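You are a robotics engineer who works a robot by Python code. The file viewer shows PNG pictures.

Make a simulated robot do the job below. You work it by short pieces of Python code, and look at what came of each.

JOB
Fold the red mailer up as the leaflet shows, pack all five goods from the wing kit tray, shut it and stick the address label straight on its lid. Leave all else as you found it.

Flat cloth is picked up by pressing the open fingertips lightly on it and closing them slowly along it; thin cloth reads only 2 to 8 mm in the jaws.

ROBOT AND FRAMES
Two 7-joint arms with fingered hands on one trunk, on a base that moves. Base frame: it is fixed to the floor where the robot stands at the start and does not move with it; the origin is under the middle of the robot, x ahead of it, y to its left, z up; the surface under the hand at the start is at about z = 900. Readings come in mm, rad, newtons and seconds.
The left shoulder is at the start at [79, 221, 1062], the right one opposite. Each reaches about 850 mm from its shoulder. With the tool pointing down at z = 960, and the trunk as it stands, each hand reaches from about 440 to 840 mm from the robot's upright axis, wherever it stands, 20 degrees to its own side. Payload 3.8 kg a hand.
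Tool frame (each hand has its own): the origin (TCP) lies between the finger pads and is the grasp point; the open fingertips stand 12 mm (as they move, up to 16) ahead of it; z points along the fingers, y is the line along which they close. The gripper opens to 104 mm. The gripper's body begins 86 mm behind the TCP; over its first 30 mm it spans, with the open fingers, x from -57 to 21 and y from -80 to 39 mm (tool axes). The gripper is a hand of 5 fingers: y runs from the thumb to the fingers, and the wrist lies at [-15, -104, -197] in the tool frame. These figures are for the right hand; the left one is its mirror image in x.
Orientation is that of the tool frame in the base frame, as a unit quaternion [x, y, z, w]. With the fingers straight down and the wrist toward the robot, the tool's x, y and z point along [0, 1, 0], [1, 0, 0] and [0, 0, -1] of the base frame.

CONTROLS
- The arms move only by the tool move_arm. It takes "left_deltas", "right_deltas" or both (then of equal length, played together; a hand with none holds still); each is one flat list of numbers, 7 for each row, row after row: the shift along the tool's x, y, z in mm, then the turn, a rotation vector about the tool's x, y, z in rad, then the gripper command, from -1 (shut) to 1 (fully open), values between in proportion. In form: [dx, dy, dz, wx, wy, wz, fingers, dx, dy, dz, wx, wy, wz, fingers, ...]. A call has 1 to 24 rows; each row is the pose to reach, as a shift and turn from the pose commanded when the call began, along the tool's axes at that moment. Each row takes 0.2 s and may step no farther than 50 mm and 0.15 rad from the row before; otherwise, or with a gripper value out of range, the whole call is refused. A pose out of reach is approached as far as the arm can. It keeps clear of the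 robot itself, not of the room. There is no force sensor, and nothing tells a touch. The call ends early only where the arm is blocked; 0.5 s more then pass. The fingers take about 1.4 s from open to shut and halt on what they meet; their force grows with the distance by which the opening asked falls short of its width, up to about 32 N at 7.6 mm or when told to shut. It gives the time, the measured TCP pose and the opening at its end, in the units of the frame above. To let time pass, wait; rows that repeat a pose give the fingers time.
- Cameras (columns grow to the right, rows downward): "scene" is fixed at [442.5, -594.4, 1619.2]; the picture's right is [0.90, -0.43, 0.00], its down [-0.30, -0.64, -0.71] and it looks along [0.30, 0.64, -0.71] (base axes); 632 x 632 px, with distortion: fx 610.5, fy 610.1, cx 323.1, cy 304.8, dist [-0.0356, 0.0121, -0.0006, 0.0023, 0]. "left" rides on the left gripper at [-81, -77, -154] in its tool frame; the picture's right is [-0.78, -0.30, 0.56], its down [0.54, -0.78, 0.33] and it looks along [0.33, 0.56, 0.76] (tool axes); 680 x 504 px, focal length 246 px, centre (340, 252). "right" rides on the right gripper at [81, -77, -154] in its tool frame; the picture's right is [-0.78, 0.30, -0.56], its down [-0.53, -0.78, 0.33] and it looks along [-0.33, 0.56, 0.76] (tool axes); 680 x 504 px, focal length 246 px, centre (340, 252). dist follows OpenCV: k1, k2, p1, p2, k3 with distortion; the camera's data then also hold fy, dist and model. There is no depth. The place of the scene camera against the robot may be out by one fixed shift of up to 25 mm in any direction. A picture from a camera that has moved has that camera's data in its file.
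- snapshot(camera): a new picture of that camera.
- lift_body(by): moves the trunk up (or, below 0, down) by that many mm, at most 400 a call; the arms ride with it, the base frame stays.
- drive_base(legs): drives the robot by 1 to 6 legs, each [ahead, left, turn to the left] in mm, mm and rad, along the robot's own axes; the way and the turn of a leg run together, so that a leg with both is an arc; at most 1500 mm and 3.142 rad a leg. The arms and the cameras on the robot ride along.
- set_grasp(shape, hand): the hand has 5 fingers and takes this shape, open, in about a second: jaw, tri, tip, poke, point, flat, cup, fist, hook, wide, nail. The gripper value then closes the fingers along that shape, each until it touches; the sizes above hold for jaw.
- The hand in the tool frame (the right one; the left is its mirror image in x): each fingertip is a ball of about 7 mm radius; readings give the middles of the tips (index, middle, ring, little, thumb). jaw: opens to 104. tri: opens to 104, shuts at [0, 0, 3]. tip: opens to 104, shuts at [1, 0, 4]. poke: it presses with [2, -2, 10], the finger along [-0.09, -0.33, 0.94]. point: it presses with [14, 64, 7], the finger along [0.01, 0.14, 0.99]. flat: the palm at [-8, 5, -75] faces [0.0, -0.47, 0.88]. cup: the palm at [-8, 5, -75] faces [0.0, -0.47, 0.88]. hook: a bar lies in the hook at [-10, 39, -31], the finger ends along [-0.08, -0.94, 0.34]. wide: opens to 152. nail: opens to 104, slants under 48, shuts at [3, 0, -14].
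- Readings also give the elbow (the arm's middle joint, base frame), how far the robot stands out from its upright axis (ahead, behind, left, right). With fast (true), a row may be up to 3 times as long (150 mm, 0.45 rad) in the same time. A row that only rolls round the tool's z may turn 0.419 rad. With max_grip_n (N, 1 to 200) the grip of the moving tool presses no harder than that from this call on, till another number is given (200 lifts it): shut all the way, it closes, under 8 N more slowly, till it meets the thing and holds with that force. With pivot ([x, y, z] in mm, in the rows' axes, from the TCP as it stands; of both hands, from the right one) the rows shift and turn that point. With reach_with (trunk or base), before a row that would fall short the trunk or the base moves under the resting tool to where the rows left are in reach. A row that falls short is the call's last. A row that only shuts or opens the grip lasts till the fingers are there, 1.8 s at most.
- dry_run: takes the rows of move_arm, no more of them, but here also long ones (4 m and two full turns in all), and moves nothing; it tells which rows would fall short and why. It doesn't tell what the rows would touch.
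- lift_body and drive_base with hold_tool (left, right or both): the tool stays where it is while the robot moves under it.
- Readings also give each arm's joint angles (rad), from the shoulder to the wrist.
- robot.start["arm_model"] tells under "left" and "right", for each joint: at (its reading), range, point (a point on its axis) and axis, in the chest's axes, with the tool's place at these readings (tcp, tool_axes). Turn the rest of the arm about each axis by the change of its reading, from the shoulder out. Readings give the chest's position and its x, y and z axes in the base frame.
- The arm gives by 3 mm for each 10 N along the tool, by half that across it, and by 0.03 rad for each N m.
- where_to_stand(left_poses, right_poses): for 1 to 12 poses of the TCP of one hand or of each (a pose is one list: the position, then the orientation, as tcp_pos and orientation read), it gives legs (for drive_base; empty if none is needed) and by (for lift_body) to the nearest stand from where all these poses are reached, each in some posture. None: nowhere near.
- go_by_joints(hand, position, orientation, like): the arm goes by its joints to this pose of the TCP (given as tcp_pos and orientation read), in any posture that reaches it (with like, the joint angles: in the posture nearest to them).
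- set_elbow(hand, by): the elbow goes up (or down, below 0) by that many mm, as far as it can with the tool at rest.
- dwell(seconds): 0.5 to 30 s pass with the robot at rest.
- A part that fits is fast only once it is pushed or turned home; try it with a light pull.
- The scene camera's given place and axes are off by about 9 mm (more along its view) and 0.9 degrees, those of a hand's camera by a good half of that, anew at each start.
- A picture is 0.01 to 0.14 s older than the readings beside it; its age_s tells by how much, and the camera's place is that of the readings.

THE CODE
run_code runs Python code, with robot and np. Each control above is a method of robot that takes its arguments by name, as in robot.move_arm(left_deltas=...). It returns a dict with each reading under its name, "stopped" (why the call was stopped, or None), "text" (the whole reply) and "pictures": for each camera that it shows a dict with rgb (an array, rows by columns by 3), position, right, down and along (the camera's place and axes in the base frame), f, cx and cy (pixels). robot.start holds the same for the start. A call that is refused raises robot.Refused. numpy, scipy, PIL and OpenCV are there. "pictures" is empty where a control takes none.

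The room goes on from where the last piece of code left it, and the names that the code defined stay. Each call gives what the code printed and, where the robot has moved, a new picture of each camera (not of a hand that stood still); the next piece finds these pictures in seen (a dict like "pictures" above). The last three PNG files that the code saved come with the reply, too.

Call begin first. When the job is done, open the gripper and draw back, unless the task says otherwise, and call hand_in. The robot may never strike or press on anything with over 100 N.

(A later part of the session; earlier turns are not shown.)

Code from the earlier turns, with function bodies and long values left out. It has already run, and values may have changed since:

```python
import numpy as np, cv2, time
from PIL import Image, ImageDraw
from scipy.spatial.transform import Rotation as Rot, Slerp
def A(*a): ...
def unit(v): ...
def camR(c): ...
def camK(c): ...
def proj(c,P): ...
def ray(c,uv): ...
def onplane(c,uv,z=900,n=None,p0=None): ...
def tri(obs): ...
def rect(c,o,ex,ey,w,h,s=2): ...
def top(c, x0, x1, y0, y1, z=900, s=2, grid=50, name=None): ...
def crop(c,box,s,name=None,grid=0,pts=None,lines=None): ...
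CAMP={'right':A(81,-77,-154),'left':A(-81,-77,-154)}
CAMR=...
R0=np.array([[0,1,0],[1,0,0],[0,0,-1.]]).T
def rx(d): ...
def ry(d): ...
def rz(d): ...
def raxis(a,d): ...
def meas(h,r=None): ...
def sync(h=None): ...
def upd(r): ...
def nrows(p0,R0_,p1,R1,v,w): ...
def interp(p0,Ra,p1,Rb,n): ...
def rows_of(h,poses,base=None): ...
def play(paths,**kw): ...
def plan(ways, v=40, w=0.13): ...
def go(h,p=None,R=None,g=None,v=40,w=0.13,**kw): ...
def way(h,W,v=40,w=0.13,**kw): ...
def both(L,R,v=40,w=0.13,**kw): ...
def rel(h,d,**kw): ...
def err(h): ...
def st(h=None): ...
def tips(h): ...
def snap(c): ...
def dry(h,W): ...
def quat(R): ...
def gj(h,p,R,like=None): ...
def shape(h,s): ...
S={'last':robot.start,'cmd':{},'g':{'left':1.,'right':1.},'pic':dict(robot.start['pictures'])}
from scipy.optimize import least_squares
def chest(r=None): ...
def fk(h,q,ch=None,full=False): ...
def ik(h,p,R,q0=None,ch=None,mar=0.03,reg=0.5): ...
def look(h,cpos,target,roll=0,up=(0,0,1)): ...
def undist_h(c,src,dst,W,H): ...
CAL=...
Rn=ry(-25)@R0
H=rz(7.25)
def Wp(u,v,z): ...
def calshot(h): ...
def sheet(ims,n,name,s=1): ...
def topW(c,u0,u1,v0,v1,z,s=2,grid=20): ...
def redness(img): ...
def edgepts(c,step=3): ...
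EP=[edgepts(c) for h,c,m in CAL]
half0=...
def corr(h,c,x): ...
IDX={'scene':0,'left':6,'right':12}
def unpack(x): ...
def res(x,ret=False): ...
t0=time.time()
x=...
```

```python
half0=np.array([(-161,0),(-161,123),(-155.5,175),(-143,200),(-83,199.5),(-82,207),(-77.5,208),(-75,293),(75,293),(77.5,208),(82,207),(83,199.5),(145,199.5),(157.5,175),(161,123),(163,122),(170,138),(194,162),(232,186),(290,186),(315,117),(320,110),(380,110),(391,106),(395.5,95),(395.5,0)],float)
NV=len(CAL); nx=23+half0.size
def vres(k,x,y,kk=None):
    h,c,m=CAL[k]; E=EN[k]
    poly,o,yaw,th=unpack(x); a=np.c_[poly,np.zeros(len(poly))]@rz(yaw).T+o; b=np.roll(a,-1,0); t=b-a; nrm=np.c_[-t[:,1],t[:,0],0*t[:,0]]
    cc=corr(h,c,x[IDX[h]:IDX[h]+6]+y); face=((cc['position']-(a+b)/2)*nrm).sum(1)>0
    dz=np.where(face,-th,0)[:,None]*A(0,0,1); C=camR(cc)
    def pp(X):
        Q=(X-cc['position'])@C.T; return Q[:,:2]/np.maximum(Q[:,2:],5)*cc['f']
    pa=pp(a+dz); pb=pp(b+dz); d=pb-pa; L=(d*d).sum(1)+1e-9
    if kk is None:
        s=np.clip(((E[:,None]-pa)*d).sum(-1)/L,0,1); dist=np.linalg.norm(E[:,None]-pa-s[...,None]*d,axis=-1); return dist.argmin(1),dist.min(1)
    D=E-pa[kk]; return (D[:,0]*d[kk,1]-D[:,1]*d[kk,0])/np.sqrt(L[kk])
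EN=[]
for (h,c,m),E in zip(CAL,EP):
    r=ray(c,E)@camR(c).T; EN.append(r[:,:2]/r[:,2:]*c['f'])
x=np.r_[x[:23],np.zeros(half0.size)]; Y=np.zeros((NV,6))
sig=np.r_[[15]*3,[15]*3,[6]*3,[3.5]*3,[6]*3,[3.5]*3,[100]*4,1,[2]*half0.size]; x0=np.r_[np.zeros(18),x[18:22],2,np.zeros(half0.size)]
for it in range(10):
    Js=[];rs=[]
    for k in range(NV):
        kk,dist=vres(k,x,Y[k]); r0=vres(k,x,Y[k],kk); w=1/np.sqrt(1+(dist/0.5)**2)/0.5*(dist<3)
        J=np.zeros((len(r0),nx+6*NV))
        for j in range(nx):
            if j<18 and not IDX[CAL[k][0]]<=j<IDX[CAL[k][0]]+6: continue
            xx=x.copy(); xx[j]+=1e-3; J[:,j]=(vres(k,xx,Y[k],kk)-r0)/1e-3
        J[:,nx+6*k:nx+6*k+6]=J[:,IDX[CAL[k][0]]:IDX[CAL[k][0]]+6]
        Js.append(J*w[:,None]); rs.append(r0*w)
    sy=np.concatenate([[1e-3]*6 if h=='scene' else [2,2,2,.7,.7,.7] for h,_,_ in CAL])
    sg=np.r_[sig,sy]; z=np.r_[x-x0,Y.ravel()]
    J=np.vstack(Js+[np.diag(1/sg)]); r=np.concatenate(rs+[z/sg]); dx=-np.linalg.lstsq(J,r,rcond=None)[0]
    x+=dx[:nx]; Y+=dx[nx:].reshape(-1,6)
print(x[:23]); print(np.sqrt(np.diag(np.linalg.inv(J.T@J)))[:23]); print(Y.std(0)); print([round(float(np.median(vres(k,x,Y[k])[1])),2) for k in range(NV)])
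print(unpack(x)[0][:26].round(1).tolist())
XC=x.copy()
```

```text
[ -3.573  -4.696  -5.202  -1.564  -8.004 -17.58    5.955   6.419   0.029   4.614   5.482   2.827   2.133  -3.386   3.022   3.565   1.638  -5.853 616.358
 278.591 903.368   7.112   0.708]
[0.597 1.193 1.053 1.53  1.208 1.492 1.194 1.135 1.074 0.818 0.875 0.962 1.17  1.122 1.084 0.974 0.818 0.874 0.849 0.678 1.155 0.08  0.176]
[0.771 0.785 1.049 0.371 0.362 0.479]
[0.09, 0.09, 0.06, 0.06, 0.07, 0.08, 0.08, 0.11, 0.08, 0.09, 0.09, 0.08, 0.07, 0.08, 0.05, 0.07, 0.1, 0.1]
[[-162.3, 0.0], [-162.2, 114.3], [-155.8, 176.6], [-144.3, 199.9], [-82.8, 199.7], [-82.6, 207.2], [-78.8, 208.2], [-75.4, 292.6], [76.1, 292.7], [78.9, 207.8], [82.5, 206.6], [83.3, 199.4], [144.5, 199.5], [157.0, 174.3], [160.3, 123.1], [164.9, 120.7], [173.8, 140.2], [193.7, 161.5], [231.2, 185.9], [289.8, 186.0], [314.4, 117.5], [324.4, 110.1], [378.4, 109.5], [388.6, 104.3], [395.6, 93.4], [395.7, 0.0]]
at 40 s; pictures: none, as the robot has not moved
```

```python
lib4 = r'''
def toW(p): return WR.T@(np.array(p,float)-WO)
def toB(p): return WO+WR@np.array(p,float)
def fixcam(h,c):
    c=corr(h,c,XC[IDX[h]:IDX[h]+6]); c['position']=toW(c['position'])
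    for k in ['right','down','along']: c[k]=WR.T@np.array(c[k])
    c['name']=h
    return c
def meas(h,r=None):
    r=r or S['last']; return toW(r[h+'_tcp_pos']),WR.T@Rot.from_quat(r[h+'_orientation']).as_matrix()
def upd(r):
    if 'left_tcp_pos' in r: S['last']=r
    return r
def snap(c):
    r=upd(robot.snapshot(camera=c)); S['pic'][c]=fixcam(c,r['pictures'][c]); return S['pic'][c]
def chest(r=None):
    r=r or S['last']; M=np.array(r['chest axes'],float).T; U,_,V=np.linalg.svd(M)
    return toW(r['chest position']),WR.T@U@V
def gj(h,p,R,like=None):
    kw={} if like is None else {'like':[float(x) for x in like]}
    r=upd(robot.go_by_joints(hand=h,position=[float(x) for x in toB(p)],orientation=quat(WR@R),**kw))
    if r['stopped']: print('STOPPED',r['stopped']); sync(h)
    else: S['cmd'][h]=(np.array(p,float),R.copy())
    return r
def st(h=None):
    r=S['last']
    for k in ([h] if h else ['left','right']):
        print(k,r[k+'_shape'],'p',np.round(meas(k)[0],1),'err',*err(k),'w',r[k+'_width'],'q',np.round(r[k+'_joint angles'],2),'elb',np.round(toW(r[k+'_elbow'])))
class Halt(Exception): pass
def play(paths,**kw):
    n=len(next(iter(paths.values())))
    for i in range(0,n,24):
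        args={h+'_deltas':rows_of(h,P[i:i+24]) for h,P in paths.items()}
        r=upd(robot.move_arm(**args,**kw))
        for h,P in paths.items():
            q=P[i:i+24][-1]; S['cmd'][h]=(q[0].copy(),q[1].copy()); S['g'][h]=q[2]
        extra=[l for l in r['text'].split('\n') if not l.startswith(('time_s','left_','right_','trunk travel','robot x','stands out','chest '))]
        if extra: print('NOTE:',extra)
        if r['stopped'] or any('short' in l or 'reach' in l for l in extra):
            print('STOPPED:',r['stopped'],{k:v for k,v in r.items() if k not in robot.start}); st()
            for h in paths: sync(h)
            raise Halt()
    return True
'''
open('lib4.py','w').write(lib4); exec(lib4)
WO=A(616.4,278.6,900); WR=rz(7.11); sync(); st()
r=dry('right',[((80,-180,200),rz(60)@ry(-10)@R0)])
print({k:v for k,v in r.items() if k!='text'})
go('right',(-60,-280,280),ry(-50)@R0); st('right')
q=np.array(S['last']['right_joint angles']); q2=q.copy(); q2[4]+=np.pi; q2[5]*=-1; q2[6]+=np.pi
r=gj('right',(-60,-280,280),ry(-50)@R0,like=q2); print(r['text']); st()
```

```text
left jaw p [-158.2  292.5  250.5] err [0. 0. 0.] [0. 0. 0.] w 103.6 q [ 1.72  1.57 -0.62  2.31  1.42 -1.41  0.75] elb [-507.  506.  187.]
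right jaw p [-169.7 -249.4  200.7] err [0. 0. 0.] [0. 0. 0.] w 103.6 q [ 1.77  1.49 -0.75  2.51 -1.87  1.5  -2.03] elb [-481. -516.  186.]
right hand would fall short: row 1 (row 1: joint 7 at its end (1 is at the shoulder); short by 100.0 mm and 0.471 rad; another posture of the arm reaches the last pose; with reach_with the robot looks for a place from which the rows are in reach)
right fingertips at the last pose, as now bent (base frame): [[734.0, 166.0, 1108.0], [750.0, 160.0, 1107.0], [765.0, 153.0, 1111.0], [777.0, 142.0, 1129.0], [694.0, 57.0, 1089.0]]
{'stopped': None, 'right hand would fall short': 'row 1 (row 1: joint 7 at its end (1 is at the shoulder); short by 100.0 mm and 0.471 rad; another posture of the arm reaches the last pose; with reach_with the robot looks for a place from which the rows are in reach)', 'right fingertips at the last pose, as now bent (base frame)': [[734.0, 166.0, 1108.0], [750.0, 160.0, 1107.0], [765.0, 153.0, 1111.0], [777.0, 142.0, 1129.0], [694.0, 57.0, 1089.0]], 'pictures': {}}
NOTE: ["right joints allow a turn about the tool's z of: [5.585, -0.524]"]
right jaw p [ -58.7 -278.3  280.6] err [1.3 1.7 0.6] [-0.1 -0.1 -0.1] w 103.6 q [ 1.65  1.46 -0.8   2.32 -2.37  1.05 -2.12] elb [-466. -517.  176.]
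time_s: 45.7
left_tcp_pos: [423.1, 549.4, 1150.5]
left_orientation: [0.645, 0.733, 0.161, 0.142]
left_width: 103.6
left_shape: jaw
left_fingertips: [[-5.3, 57.0, 2.7], [11.0, 59.0, 3.1], [27.2, 59.1, -0.4], [42.6, 57.3, -19.0], [0.1, -58.8, 1.8]]
left_joint angles: [1.724, 1.573, -0.625, 2.314, 1.421, -1.407, 0.754]
left_elbow: [50.5, 718.4, 1086.8]
right_tcp_pos: [591.9, -7.4, 1179.3]
right_orientation: [0.6, 0.679, 0.316, 0.28]
right_width: 103.6
right_shape: jaw
right_fingertips: [[6.4, 57.6, 2.5], [-11.3, 58.7, 4.5], [-28.1, 59.6, -0.2], [-42.9, 57.0, -19.1], [-0.6, -58.6, 1.8]]
right_joint angles: [1.534, 1.452, -0.686, 2.325, 0.775, -1.056, 1.004]
right_elbow: [217.4, -289.7, 1074.5]
trunk travel left (down, up): [-151.0, 305.0]
robot x, y, heading: [16.1, 194.8, 0.126]
stands out: [593.0, 350.0, 580.0, 580.0]
chest position: [57.5, 201.1, 1073.9]
chest axes: [[0.9631, 0.1232, -0.2392], [-0.1268, 0.9919, 0.0], [0.2373, 0.0303, 0.971]]
left jaw p [-158.3  292.6  250.5] err [-0.1  0.1  0. ] [0. 0. 0.] w 103.6 q [ 1.72  1.57 -0.62  2.31  1.42 -1.41  0.75] elb [-507.  506.  187.]
right jaw p [ -59.7 -280.8  279.3] err [ 0.3 -0.8 -0.7] [-0.1  0.  -0.1] w 103.6 q [ 1.53  1.45 -0.69  2.33  0.78 -1.06  1.  ] elb [-466. -515.  174.]
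at 46 s; pictures: scene, right
```

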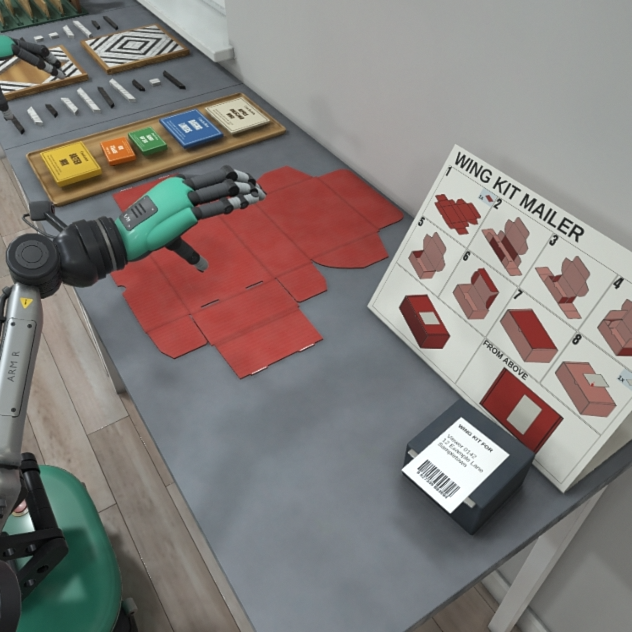

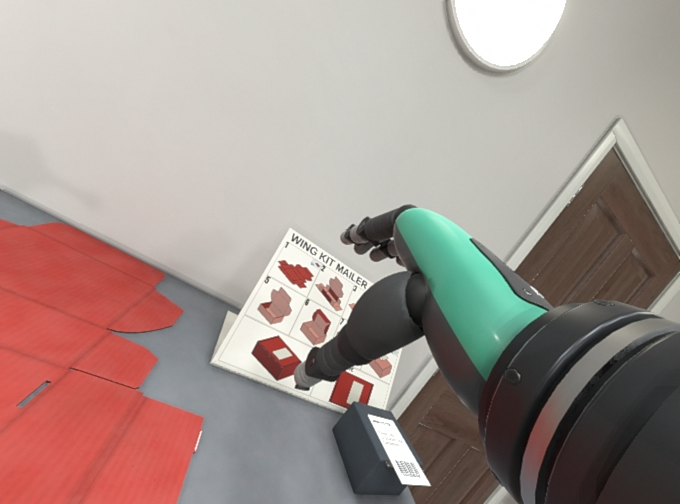

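```python
Rr=ry(-20)@R0; pr=A(20,-110,170)
pl,Rl=look('left',(-30,90,260),(60,-20,150),25)
print(pl,Rl, ik('left',pl,Rl))
c=dict(position=pl+Rl@CAMP['left'],f=246.4,cx=340,cy=252); c['right'],c['down'],c['along']=CAMR['left']@Rl.T
print(proj(c,[pr,pr+Rr@A(0,60,0),pr+Rr@A(0,-60,0),pr+Rr@A(-15,-104,-197)]))
for yaw in [-20,-30,-40]:
  for pit in [0,-10,-20]:
    Rl=rz(yaw)@ry(pit)@R0; cp=A(-40,80,260); pl=cp-Rl@CAMP['left']
    c=dict(position=cp,f=246.4,cx=340,cy=252); c['right'],c['down'],c['along']=CAMR['left']@Rl.T
    print(yaw,pit,pl,proj(c,[pr,pr+Rr@A(0,60,0),pr+Rr@A(0,-60,0),pr+Rr@A(0,0,-100)]).round().tolist())
```

```text
[ 64.986   1.755 119.989] [[ 0.826  0.553 -0.11 ]
 [ 0.458 -0.771 -0.442]
 [-0.33   0.315 -0.89 ]] (array([ 1.643,  0.328, -0.846,  0.968,  1.738, -1.255, -0.384]), 0.00966632918835747)
[[ 414.886  159.415]
 [ 346.677  147.921]
 [ 494.54   172.838]
 [1391.461 -994.608]]
-20 0 [ 60.716 132.946 106.816] [[746.0, -190.0], [566.0, -193.0], [1043.0, -186.0], [nan, nan]]
-20 -10 [ 84.62  124.246 122.433] [[767.0, -108.0], [582.0, -95.0], [1134.0, -132.0], [23015.0, -31343.0]]
-20 -20 [105.611 116.606 142.23 ] [[804.0, -45.0], [605.0, -24.0], [1290.0, -95.0], [3081.0, -3096.0]]
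-30 0 [ 68.38  114.653 106.816] [[600.0, -114.0], [464.0, -111.0], [805.0, -119.0], [2073.0, -3481.0]]
-30 -10 [ 90.41  101.934 122.433] [[622.0, -40.0], [489.0, -30.0], [847.0, -56.0], [1202.0, -1298.0]]
-30 -20 [109.756  90.764 142.23 ] [[651.0, 19.0], [514.0, 32.0], [914.0, -5.0], [1003.0, -733.0]]
-40 0 [ 72.751  95.306 106.816] [[503.0, -57.0], [392.0, -48.0], [657.0, -68.0], [760.0, -1108.0]]
-40 -10 [ 92.237  78.955 122.433] [[527.0, 10.0], [423.0, 21.0], [686.0, -6.0], [680.0, -580.0]]
-40 -20 [109.35   64.596 142.23 ] [[555.0, 64.0], [451.0, 75.0], [727.0, 47.0], [659.0, -343.0]]
at 46 s; pictures: none, as the robot has not moved
```

```python
Rr=ry(-20)@R0; pr=A(60,-100,130)
Rl=rz(-35)@ry(-30)@R0; cp=A(-20,75,245); pl=cp-Rl@CAMP['left']
c=dict(position=cp,f=246.4,cx=340,cy=252); c['right'],c['down'],c['along']=CAMR['left']@Rl.T
print(pl,proj(c,[pr,pr+Rr@A(0,60,0),pr+Rr@A(0,-60,0),pr+Rr@A(0,0,-100)]).round().tolist())
both([(pl,Rl)],[(pr,Rr)]); st()
FT={}; ims=[]
for sname in ['jaw','nail','tip','poke','point','flat','hook','cup','fist']:
    shape('right',sname); FT[sname,1.0]=np.array(S['last']['right_fingertips']); print(sname,1,S['last']['right_width'],S['last']['right_fingertips'])
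    im=crop(snap('left'),(380,0,680,300),2); ImageDraw.Draw(im).text((5,5),sname,fill=(0,0,0)); ims.append(im)
sheet(ims,3,'a.png')
```

```text
[145.329  62.025 150.605] [[583.0, 158.0], [484.0, 154.0], [758.0, 167.0], [641.0, -81.0]]
NOTE: ["left joints allow a turn about the tool's z of: [0.873, -2.094]", "right joints allow a turn about the tool's z of: [2.094, -2.269]"]
left jaw p [145.4  59.1 150.9] err [ 0.1 -3.   0.3] [ 0.  -0.4 -0.2] w 103.7 q [ 1.68  0.52 -1.01  1.26  1.25 -0.82  0.03] elb [-261.  338.  142.]
right jaw p [ 60.4 -98.9 130.7] err [0.4 1.1 0.7] [ 0.1 -0.  -0. ] w 103.6 q [ 1.69  0.58 -1.07  1.72  0.67 -1.46  0.96] elb [-266. -371.  143.]
jaw 1 103.6 [[6.4, 57.6, 2.5], [-11.3, 58.7, 4.5], [-28.1, 59.6, -0.2], [-42.9, 57.0, -19.1], [-0.6, -58.6, 1.8]]
nail 1 103.7 [[0.2, 57.3, 2.4], [-8.8, -4.4, -47.0], [-25.3, -6.9, -53.3], [-35.2, -9.2, -56.8], [-0.6, -58.6, 1.8]]
tip 1 104.1 [[-0.3, 57.7, 2.4], [-9.0, -3.9, -46.7], [-24.1, -8.4, -55.9], [-35.4, -8.8, -60.1], [0.1, -59.2, 2.1]]
poke 1 0.0 [[1.8, 2.8, 3.5], [-8.6, -3.4, -41.5], [-24.6, -6.4, -49.1], [-38.1, -9.0, -56.8], [12.4, -0.8, -37.0]]
point 1 0.0 [[13.9, 63.5, 0.8], [-9.1, -7.9, -51.9], [-25.2, -11.1, -56.8], [-37.7, -10.2, -61.6], [18.0, 33.3, -27.3]]
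flat 1 96.0 [[11.9, 95.2, -23.5], [-10.8, 101.2, -16.3], [-32.3, 89.1, -15.6], [-56.1, 66.5, -28.7], [40.6, 56.6, -47.3]]
hook 1 40.1 [[7.4, 34.6, -16.1], [-10.6, 39.5, -8.0], [-29.0, 33.7, -14.9], [-48.4, 26.4, -29.3], [46.9, 50.0, -43.0]]
cup 1 53.4 [[19.4, 96.8, -25.9], [-9.7, 106.6, -19.7], [-38.3, 100.5, -26.3], [-63.2, 71.8, -34.6], [54.4, 40.3, -34.8]]
fist 1 0.0 [[5.2, -6.0, -54.3], [-10.6, -8.1, -51.7], [-25.3, -10.0, -58.8], [-36.3, -9.7, -62.4], [20.6, 20.9, -19.0]]
at 59 s; pictures: scene, right, left, a.png
```

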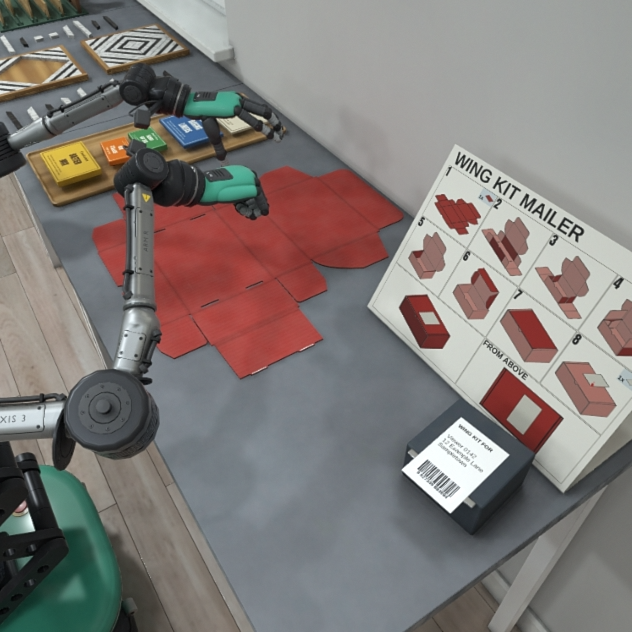

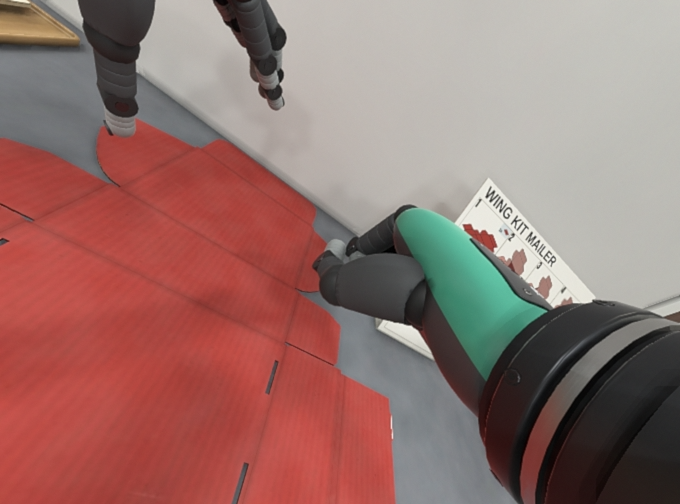

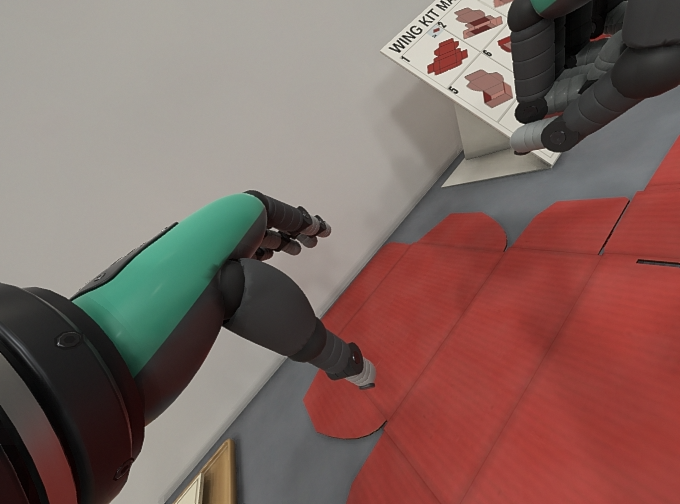

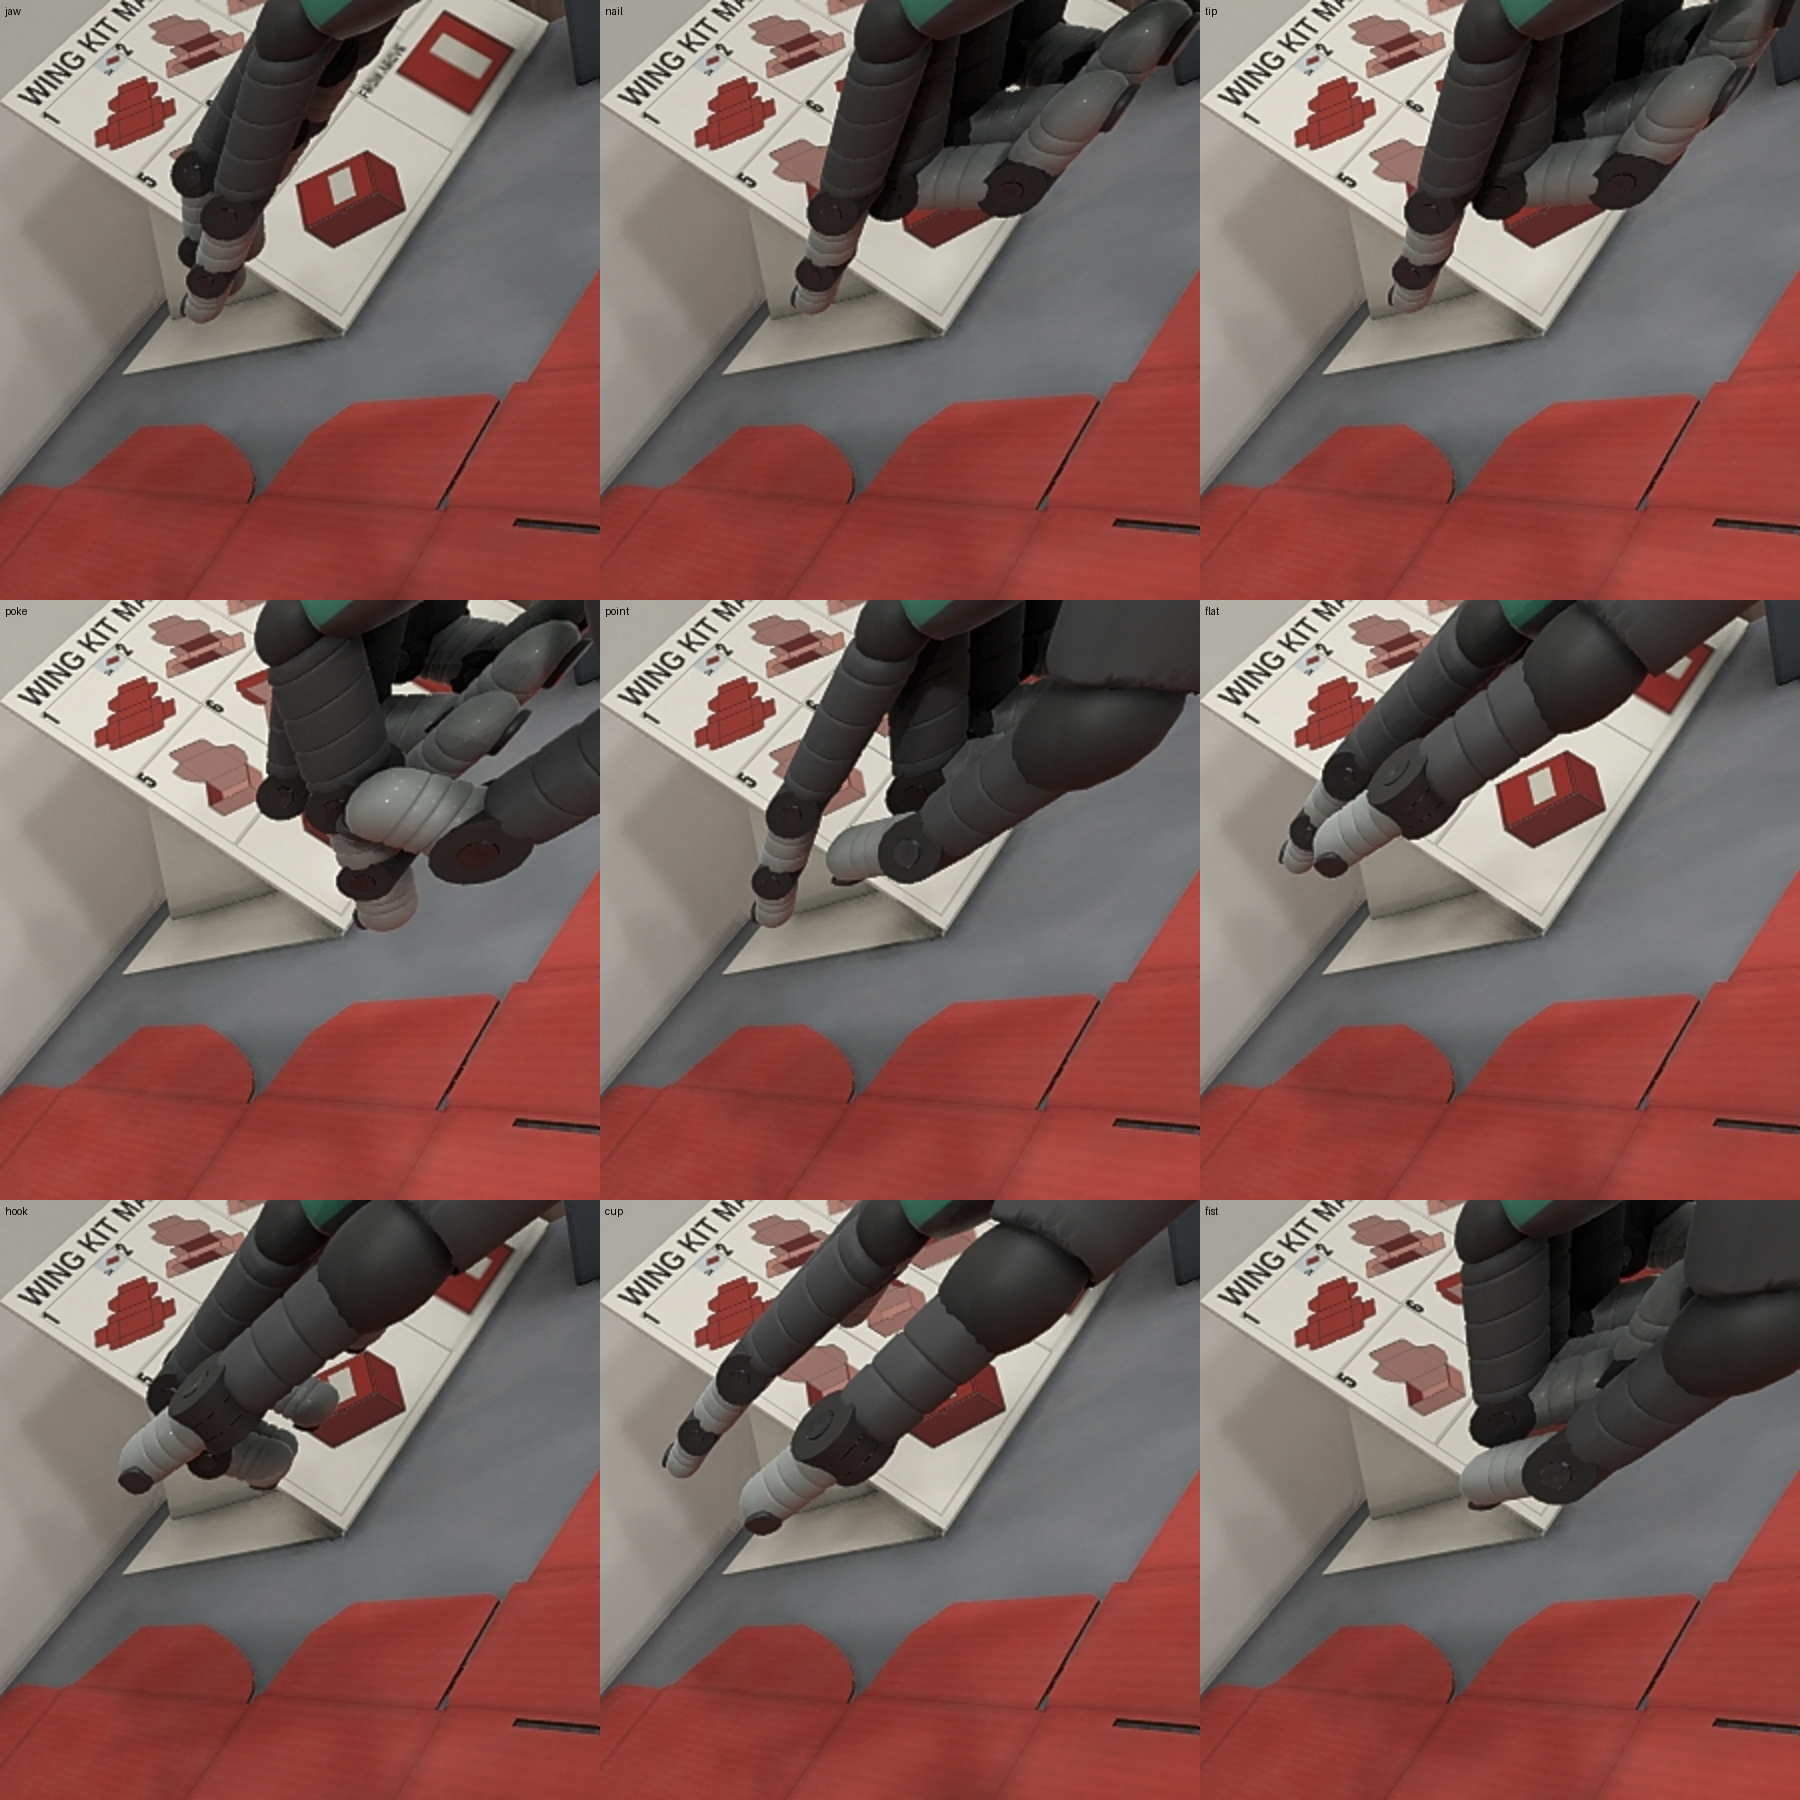

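```python
shape('left','fist')
go('right',(85,-75,120),ry(-20)@R0)
ims=[]
for sname,gs in [('nail',[0.4,0,-0.2,-0.5,-0.8,-1]),('jaw',[0,-0.5,-1])]:
    shape('right',sname)
    for g in gs:
        go('right',g=g); go('right'); FT[sname,g]=np.array(S['last']['right_fingertips']); print(sname,g,S['last']['right_width'],S['last']['right_fingertips'])
        c=snap('left'); im=crop(c,(440,60,680,260),2.5,pts=tips('right')[[0,4]]); ImageDraw.Draw(im).text((5,5),sname+str(g),fill=(0,0,0)); ims.append(im)
sheet(ims,3,'a.png')
```

```text
NOTE: ["right joints allow a turn about the tool's z of: [1.745, -1.92]"]
NOTE: ["right joints allow a turn about the tool's z of: [1.745, -1.92]"]
NOTE: ["right joints allow a turn about the tool's z of: [1.745, -1.92]"]
nail 0.4 73.2 [[-0.3, 43.1, 3.1], [-8.0, -4.7, -46.6], [-24.5, -7.5, -54.9], [-36.8, -7.5, -61.9], [-0.2, -44.2, 3.1]]
NOTE: ["right joints allow a turn about the tool's z of: [1.745, -1.92]"]
NOTE: ["right joints allow a turn about the tool's z of: [1.745, -1.92]"]
nail 0 51.9 [[0.4, 33.8, -11.0], [-9.0, -4.3, -46.3], [-24.7, -7.3, -54.9], [-36.4, -7.9, -62.1], [1.1, -33.0, -12.3]]
NOTE: ["right joints allow a turn about the tool's z of: [1.745, -1.92]"]
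NOTE: ["right joints allow a turn about the tool's z of: [1.745, -1.92]"]
nail -0.2 42.9 [[1.0, 27.8, -14.4], [-9.0, -4.3, -46.3], [-24.7, -7.3, -54.9], [-36.4, -7.9, -62.1], [2.3, -27.8, -16.1]]
NOTE: ["right joints allow a turn about the tool's z of: [1.745, -1.92]"]
NOTE: ["right joints allow a turn about the tool's z of: [1.745, -1.92]"]
nail -0.5 25.8 [[3.4, 19.9, -14.1], [-9.0, -4.3, -46.3], [-24.7, -7.3, -54.9], [-36.4, -7.9, -62.1], [2.6, -21.1, -15.1]]
NOTE: ["right joints allow a turn about the tool's z of: [1.745, -1.92]"]
NOTE: ["right joints allow a turn about the tool's z of: [1.745, -1.92]"]
nail -0.8 9.7 [[3.5, 12.2, -12.4], [-9.0, -3.9, -47.2], [-25.5, -6.9, -56.0], [-36.1, -7.5, -61.3], [1.4, -13.0, -14.5]]
NOTE: ["right joints allow a turn about the tool's z of: [1.745, -1.92]"]
NOTE: ["right joints allow a turn about the tool's z of: [1.745, -1.92]"]
nail -1 0.0 [[5.4, 3.6, -14.2], [-6.7, -3.0, -55.0], [-24.8, -8.2, -63.6], [-35.6, -6.8, -68.8], [1.9, -6.5, -15.1]]
NOTE: ["right joints allow a turn about the tool's z of: [1.745, -1.92]"]
NOTE: ["right joints allow a turn about the tool's z of: [1.745, -1.92]"]
jaw 0 52.0 [[6.3, 33.5, 4.2], [-11.6, 33.5, 3.8], [-27.1, 34.2, 0.0], [-42.1, 35.2, -11.6], [0.3, -34.6, 2.6]]
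NOTE: ["right joints allow a turn about the tool's z of: [1.745, -1.92]"]
NOTE: ["right joints allow a turn about the tool's z of: [1.745, -1.92]"]
jaw -0.5 26.1 [[6.7, 20.7, 4.8], [-10.8, 20.4, 3.3], [-27.3, 20.5, 0.2], [-43.3, 22.5, -11.3], [-0.4, -21.1, 2.8]]
NOTE: ["right joints allow a turn about the tool's z of: [1.745, -1.92]"]
NOTE: ["right joints allow a turn about the tool's z of: [1.745, -1.92]"]
jaw -1 0.0 [[8.1, 7.5, 4.6], [-11.7, 0.9, 3.1], [-26.8, 4.3, 0.2], [-42.1, 5.7, -11.4], [-0.7, 6.8, -1.5]]
at 79 s; pictures: scene, right, left, a.png
```

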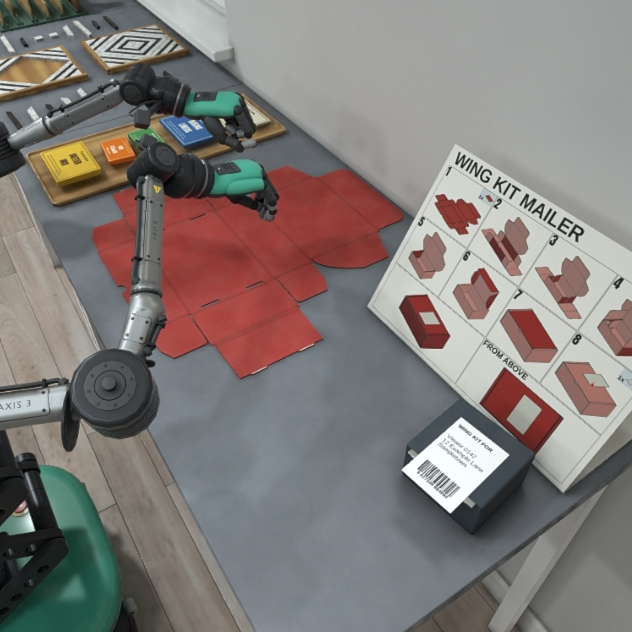

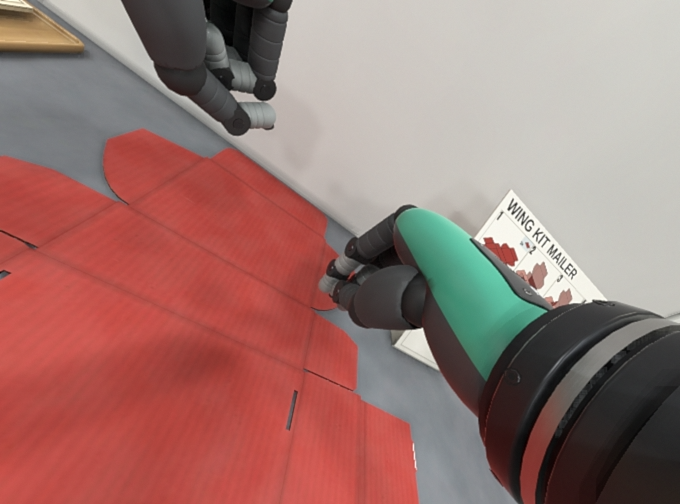

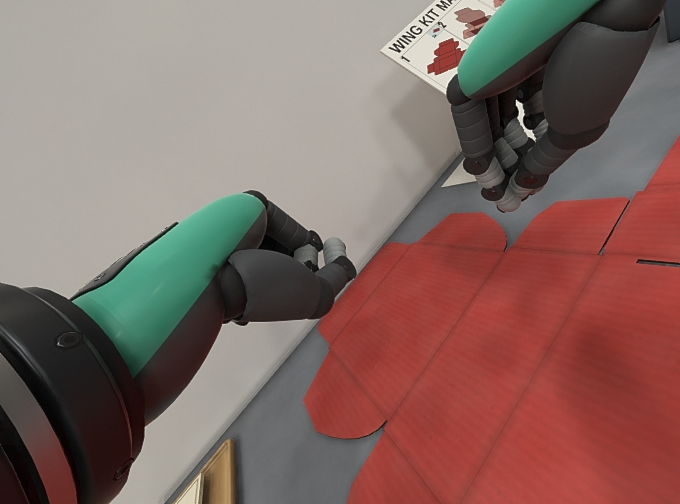

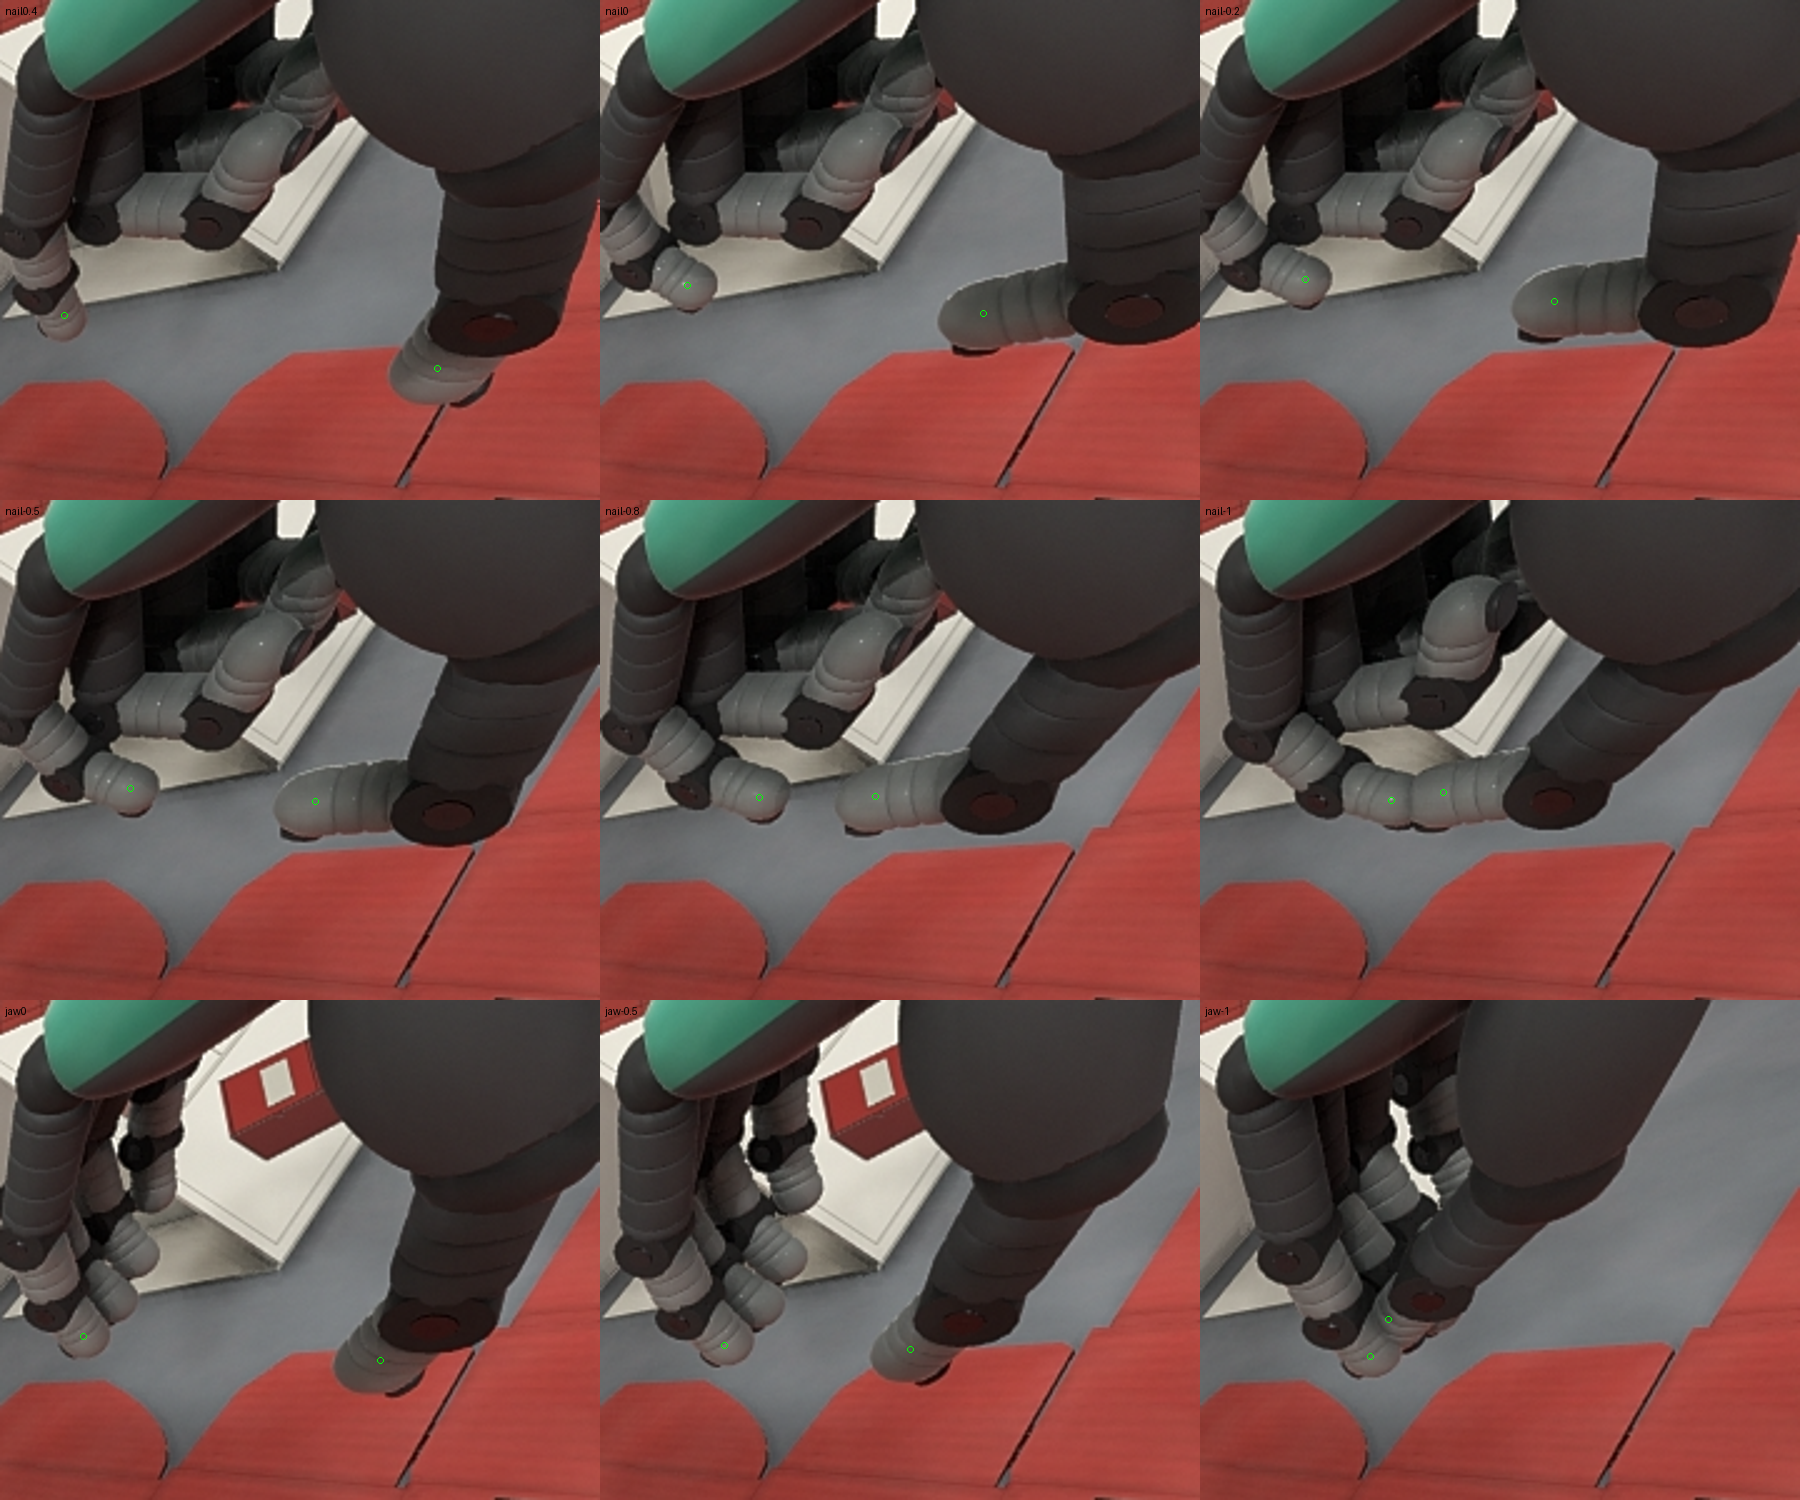

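```python
src=open('lib4.py').read().replace("'stands out','chest '))]","'stands out','chest ','left joints allow','right joints allow'))]")
open('lib4.py','w').write(src); exec(src)
shape('right','jaw'); shape('left','jaw')
both([((0,200,170),ry(-15)@R0)],[((-60,-220,170),ry(-15)@R0)])
r=upd(robot.lift_body(by=90)); sync(); st(); print(chest())
go('left',(20,90,30),rz(-25)@R0,g=0.3); st('left')
def probe(h,d,n,idx=(0,1,4)):
    for i in range(n):
        rel(h,d); r=S['last']; T=tips(h); q=fk(h,r[h+'_joint angles'])[0]
        print(S['cmd'][h][0].round(1),'err',err(h)[0],err(h)[1],'fk',(q-S['cmd'][h][0]).round(1),[r[h+'_fingertips'][k] for k in idx])
rel('left',(0,0,-10)); probe('left',(0,0,-1.5),8)
```

```text
left jaw p [ -0.3 196.8 259.7] err [0. 0. 0.] [0. 0. 0.] w 98.7 q [ 1.35  0.7  -0.65  1.78  0.74 -1.61  0.62] elb [-331.  390.  208.]
right jaw p [ -59.9 -219.2  258.5] err [0. 0. 0.] [0. 0. 0.] w 103.6 q [ 1.27  0.83 -0.56  2.02  0.83 -1.7   0.71] elb [-356. -435.  201.]
(array([-599.135,   -7.5  ,  268.4  ]), array([[ 0.992, -0.003,  0.123],
       [ 0.003,  1.   ,  0.   ],
       [-0.123, -0.   ,  0.992]]))
left jaw p [21.8 90.4 32.1] err [1.8 0.4 2.1] [-0.5  0.1  0.2] w 65.4 q [ 1.11  0.48 -0.82  1.48  0.83 -1.28  0.26] elb [-326.  331.  134.]
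[20.  90.  18.5] err [0.8 0.2 1.6] [-0.5  0.1  0.2] fk [-0.4  0.2  0.7] [[-5.9, 40.0, 3.7], [10.2, 41.6, 4.7], [0.4, -40.9, 3.3]]
[20. 90. 17.] err [ 1.5 -0.1  0.8] [-0.5  0.1  0.1] fk [-0.3  0.3 -0. ] [[-5.9, 40.0, 3.7], [10.2, 41.6, 4.7], [0.4, -40.9, 3.3]]
[20.  90.  15.5] err [ 1.6 -1.8  1. ] [-0.5  0.1  0.1] fk [-0.8 -0.9 -0.1] [[-5.9, 40.0, 3.7], [10.2, 41.6, 4.7], [0.4, -40.9, 3.3]]
[20. 90. 14.] err [ 1.3 -1.3  0.6] [-0.5 -0.   0.1] fk [ 0.6 -1.   1.2] [[-5.9, 40.0, 3.7], [10.3, 39.7, 3.6], [0.4, -40.9, 3.3]]
[20.  90.  12.5] err [ 1.3 -1.8  1.7] [-0.6 -0.2  0.2] fk [ 0.7 -1.2  2.1] [[-5.9, 40.0, 3.7], [10.3, 39.7, 3.6], [0.4, -40.9, 3.3]]
[20. 90. 11.] err [ 1.  -1.1  3.1] [-0.6 -0.1  0.2] fk [-0.   0.1  4.4] [[-5.9, 40.0, 3.7], [12.0, 41.0, 3.9], [-0.6, -40.8, 2.9]]
[20.  90.   9.5] err [ 2.2 -0.7  4.7] [-0.6 -0.3  0.2] fk [ 0.1 -0.9  5.7] [[-5.9, 40.0, 3.7], [12.0, 41.0, 3.9], [-0.4, -41.5, 2.6]]
[20. 90.  8.] err [ 1.7 -0.7  6.4] [-0.6 -0.3  0.2] fk [-0.8 -1.1  6.8] [[-5.9, 40.0, 3.7], [12.0, 41.0, 3.9], [-0.4, -41.5, 2.6]]
at 93 s; pictures: scene, right, left
```

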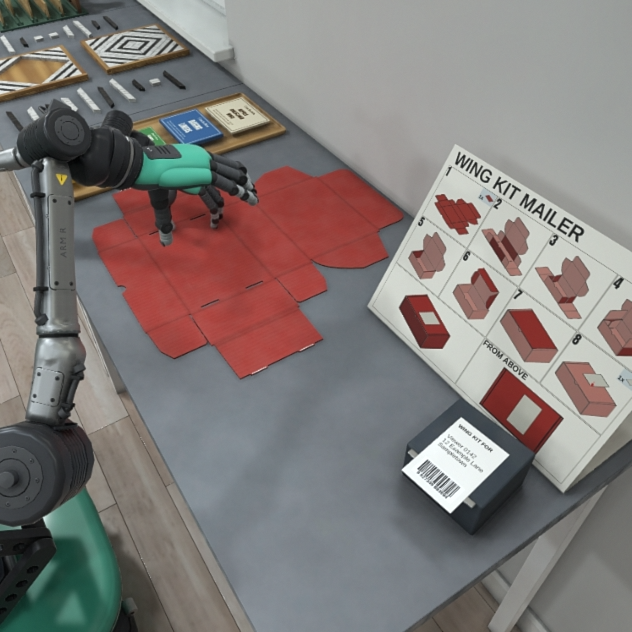

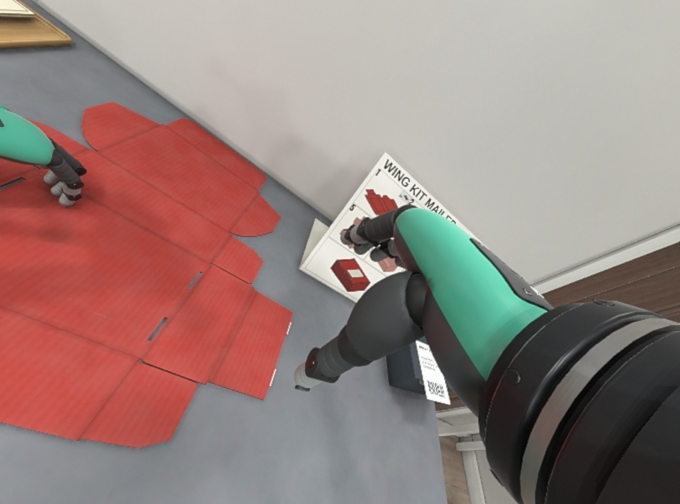

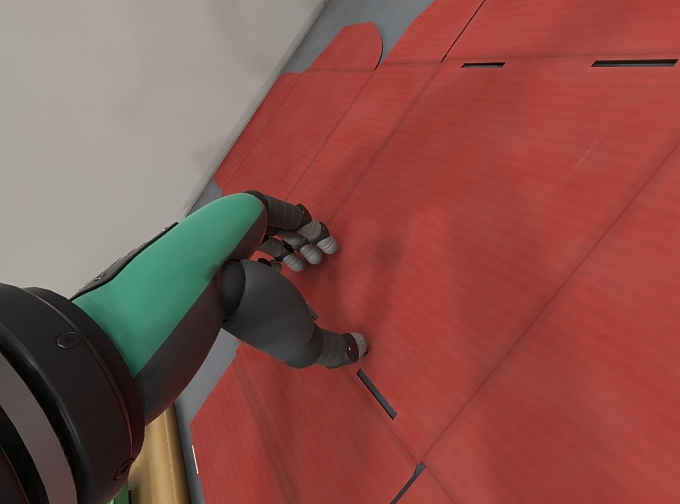

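```python
rel('left',(0,0,60)); go('left',(0,200,170),ry(-15)@R0); shape('left','fist')
Rr=rz(25)@ry(-20)@R0; pr=A(90,-90,110)
Rl=rz(-40)@ry(-32)@R0; cp=A(-25,85,215); pl=cp-Rl@CAMP['left']
c=dict(position=cp,f=246.4,cx=340,cy=252); c['right'],c['down'],c['along']=CAMR['left']@Rl.T
print(pl,proj(c,[pr,pr+Rr@A(0,100,0),pr+Rr@A(0,-60,0),pr+Rr@A(0,0,-100),pr+Rr@A(0,-60,-100)]).round().tolist(), Rr.T@(cp-pr), pr+Rr@CAMP['right'])
```

```text
[141.026  55.603 125.649] [[496.0, 180.0], [376.0, 198.0], [605.0, 164.0], [496.0, 15.0], [661.0, -58.0]] [ 207.205    7.47  -109.02 ] [-58.085 -69.89  229.599]
at 97 s; pictures: scene, left
```

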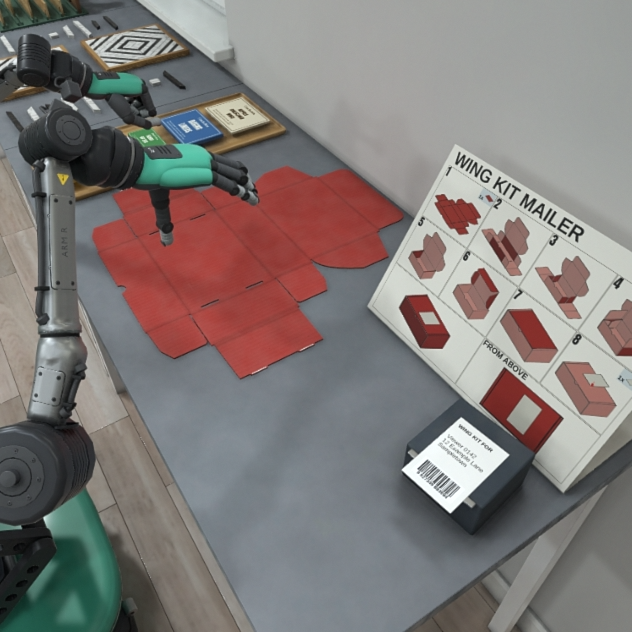

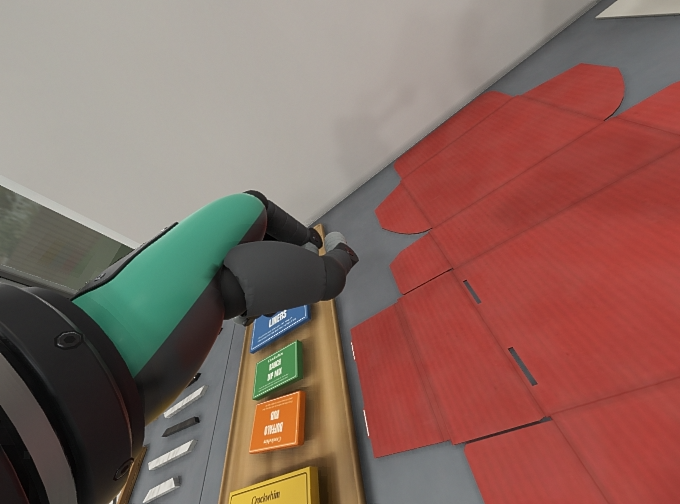

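```python
Rr=rz(25)@rx(25)@ry(-20)@R0; pr=A(90,-80,110)
print(Rr.T@(cp-pr), pr+Rr@CAMP['right'])
both([(pl,Rl)],[(pr,Rr)]); st()
def sideview(c,h,label,s=3.2):
    p,R=meas(h); y0,y1,z0,z1=-85,115,-115,25
    im=Image.fromarray(rect(c,p+R@A(0,y1,z0),-R[:,1],R[:,2],y1-y0,z1-z0,s)); d=ImageDraw.Draw(im,'RGBA')
    for y in range(-80,y1,20): d.line([((y1-y)*s,0),((y1-y)*s,im.height)],fill=(255,255,0,60)); d.text(((y1-y)*s+2,im.height-12),str(y),fill=(0,255,255,255))
    for z in range(-100,z1,20): d.line([(0,(z-z0)*s),(im.width,(z-z0)*s)],fill=(255,255,0,60)); d.text((2,(z-z0)*s),str(z),fill=(255,255,0,255))
    d.text((30,5),label,fill=(0,255,0,255)); return im
ims=[]; SV={}
for sname,gs in [('jaw',[1,-0.5]),('nail',[1,0.4,-0.3]),('tip',[-0.5]),('poke',[1]),('point',[1]),('flat',[1])]:
    shape('right',sname)
    for g in gs:
        go('right',g=g); go('right'); c=snap('left'); SV[sname,g]=(c,meas('right')); ims.append(sideview(c,'right',sname+str(g)))
sheet(ims,3,'a.png')
```

```text
[223.952 -28.506 -22.532] [ -33.524 -112.561  252.545]
left fist p [138.8  53.3 126.1] err [-2.3 -2.3  0.5] [-0.2  0.   0. ] w 0.2 q [ 1.22  0.35 -0.72  1.08  1.24 -0.73 -0.42] elb [-298.  299.  156.]
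right jaw p [ 88.6 -79.4 111. ] err [-1.4  0.6  1. ] [ 0.3 -0.1  0.1] w 103.6 q [ 1.09  0.42 -0.59  1.3   1.08 -0.96  0.2 ] elb [-321. -332.  130.]
at 118 s; pictures: scene, right, left, a.png
```

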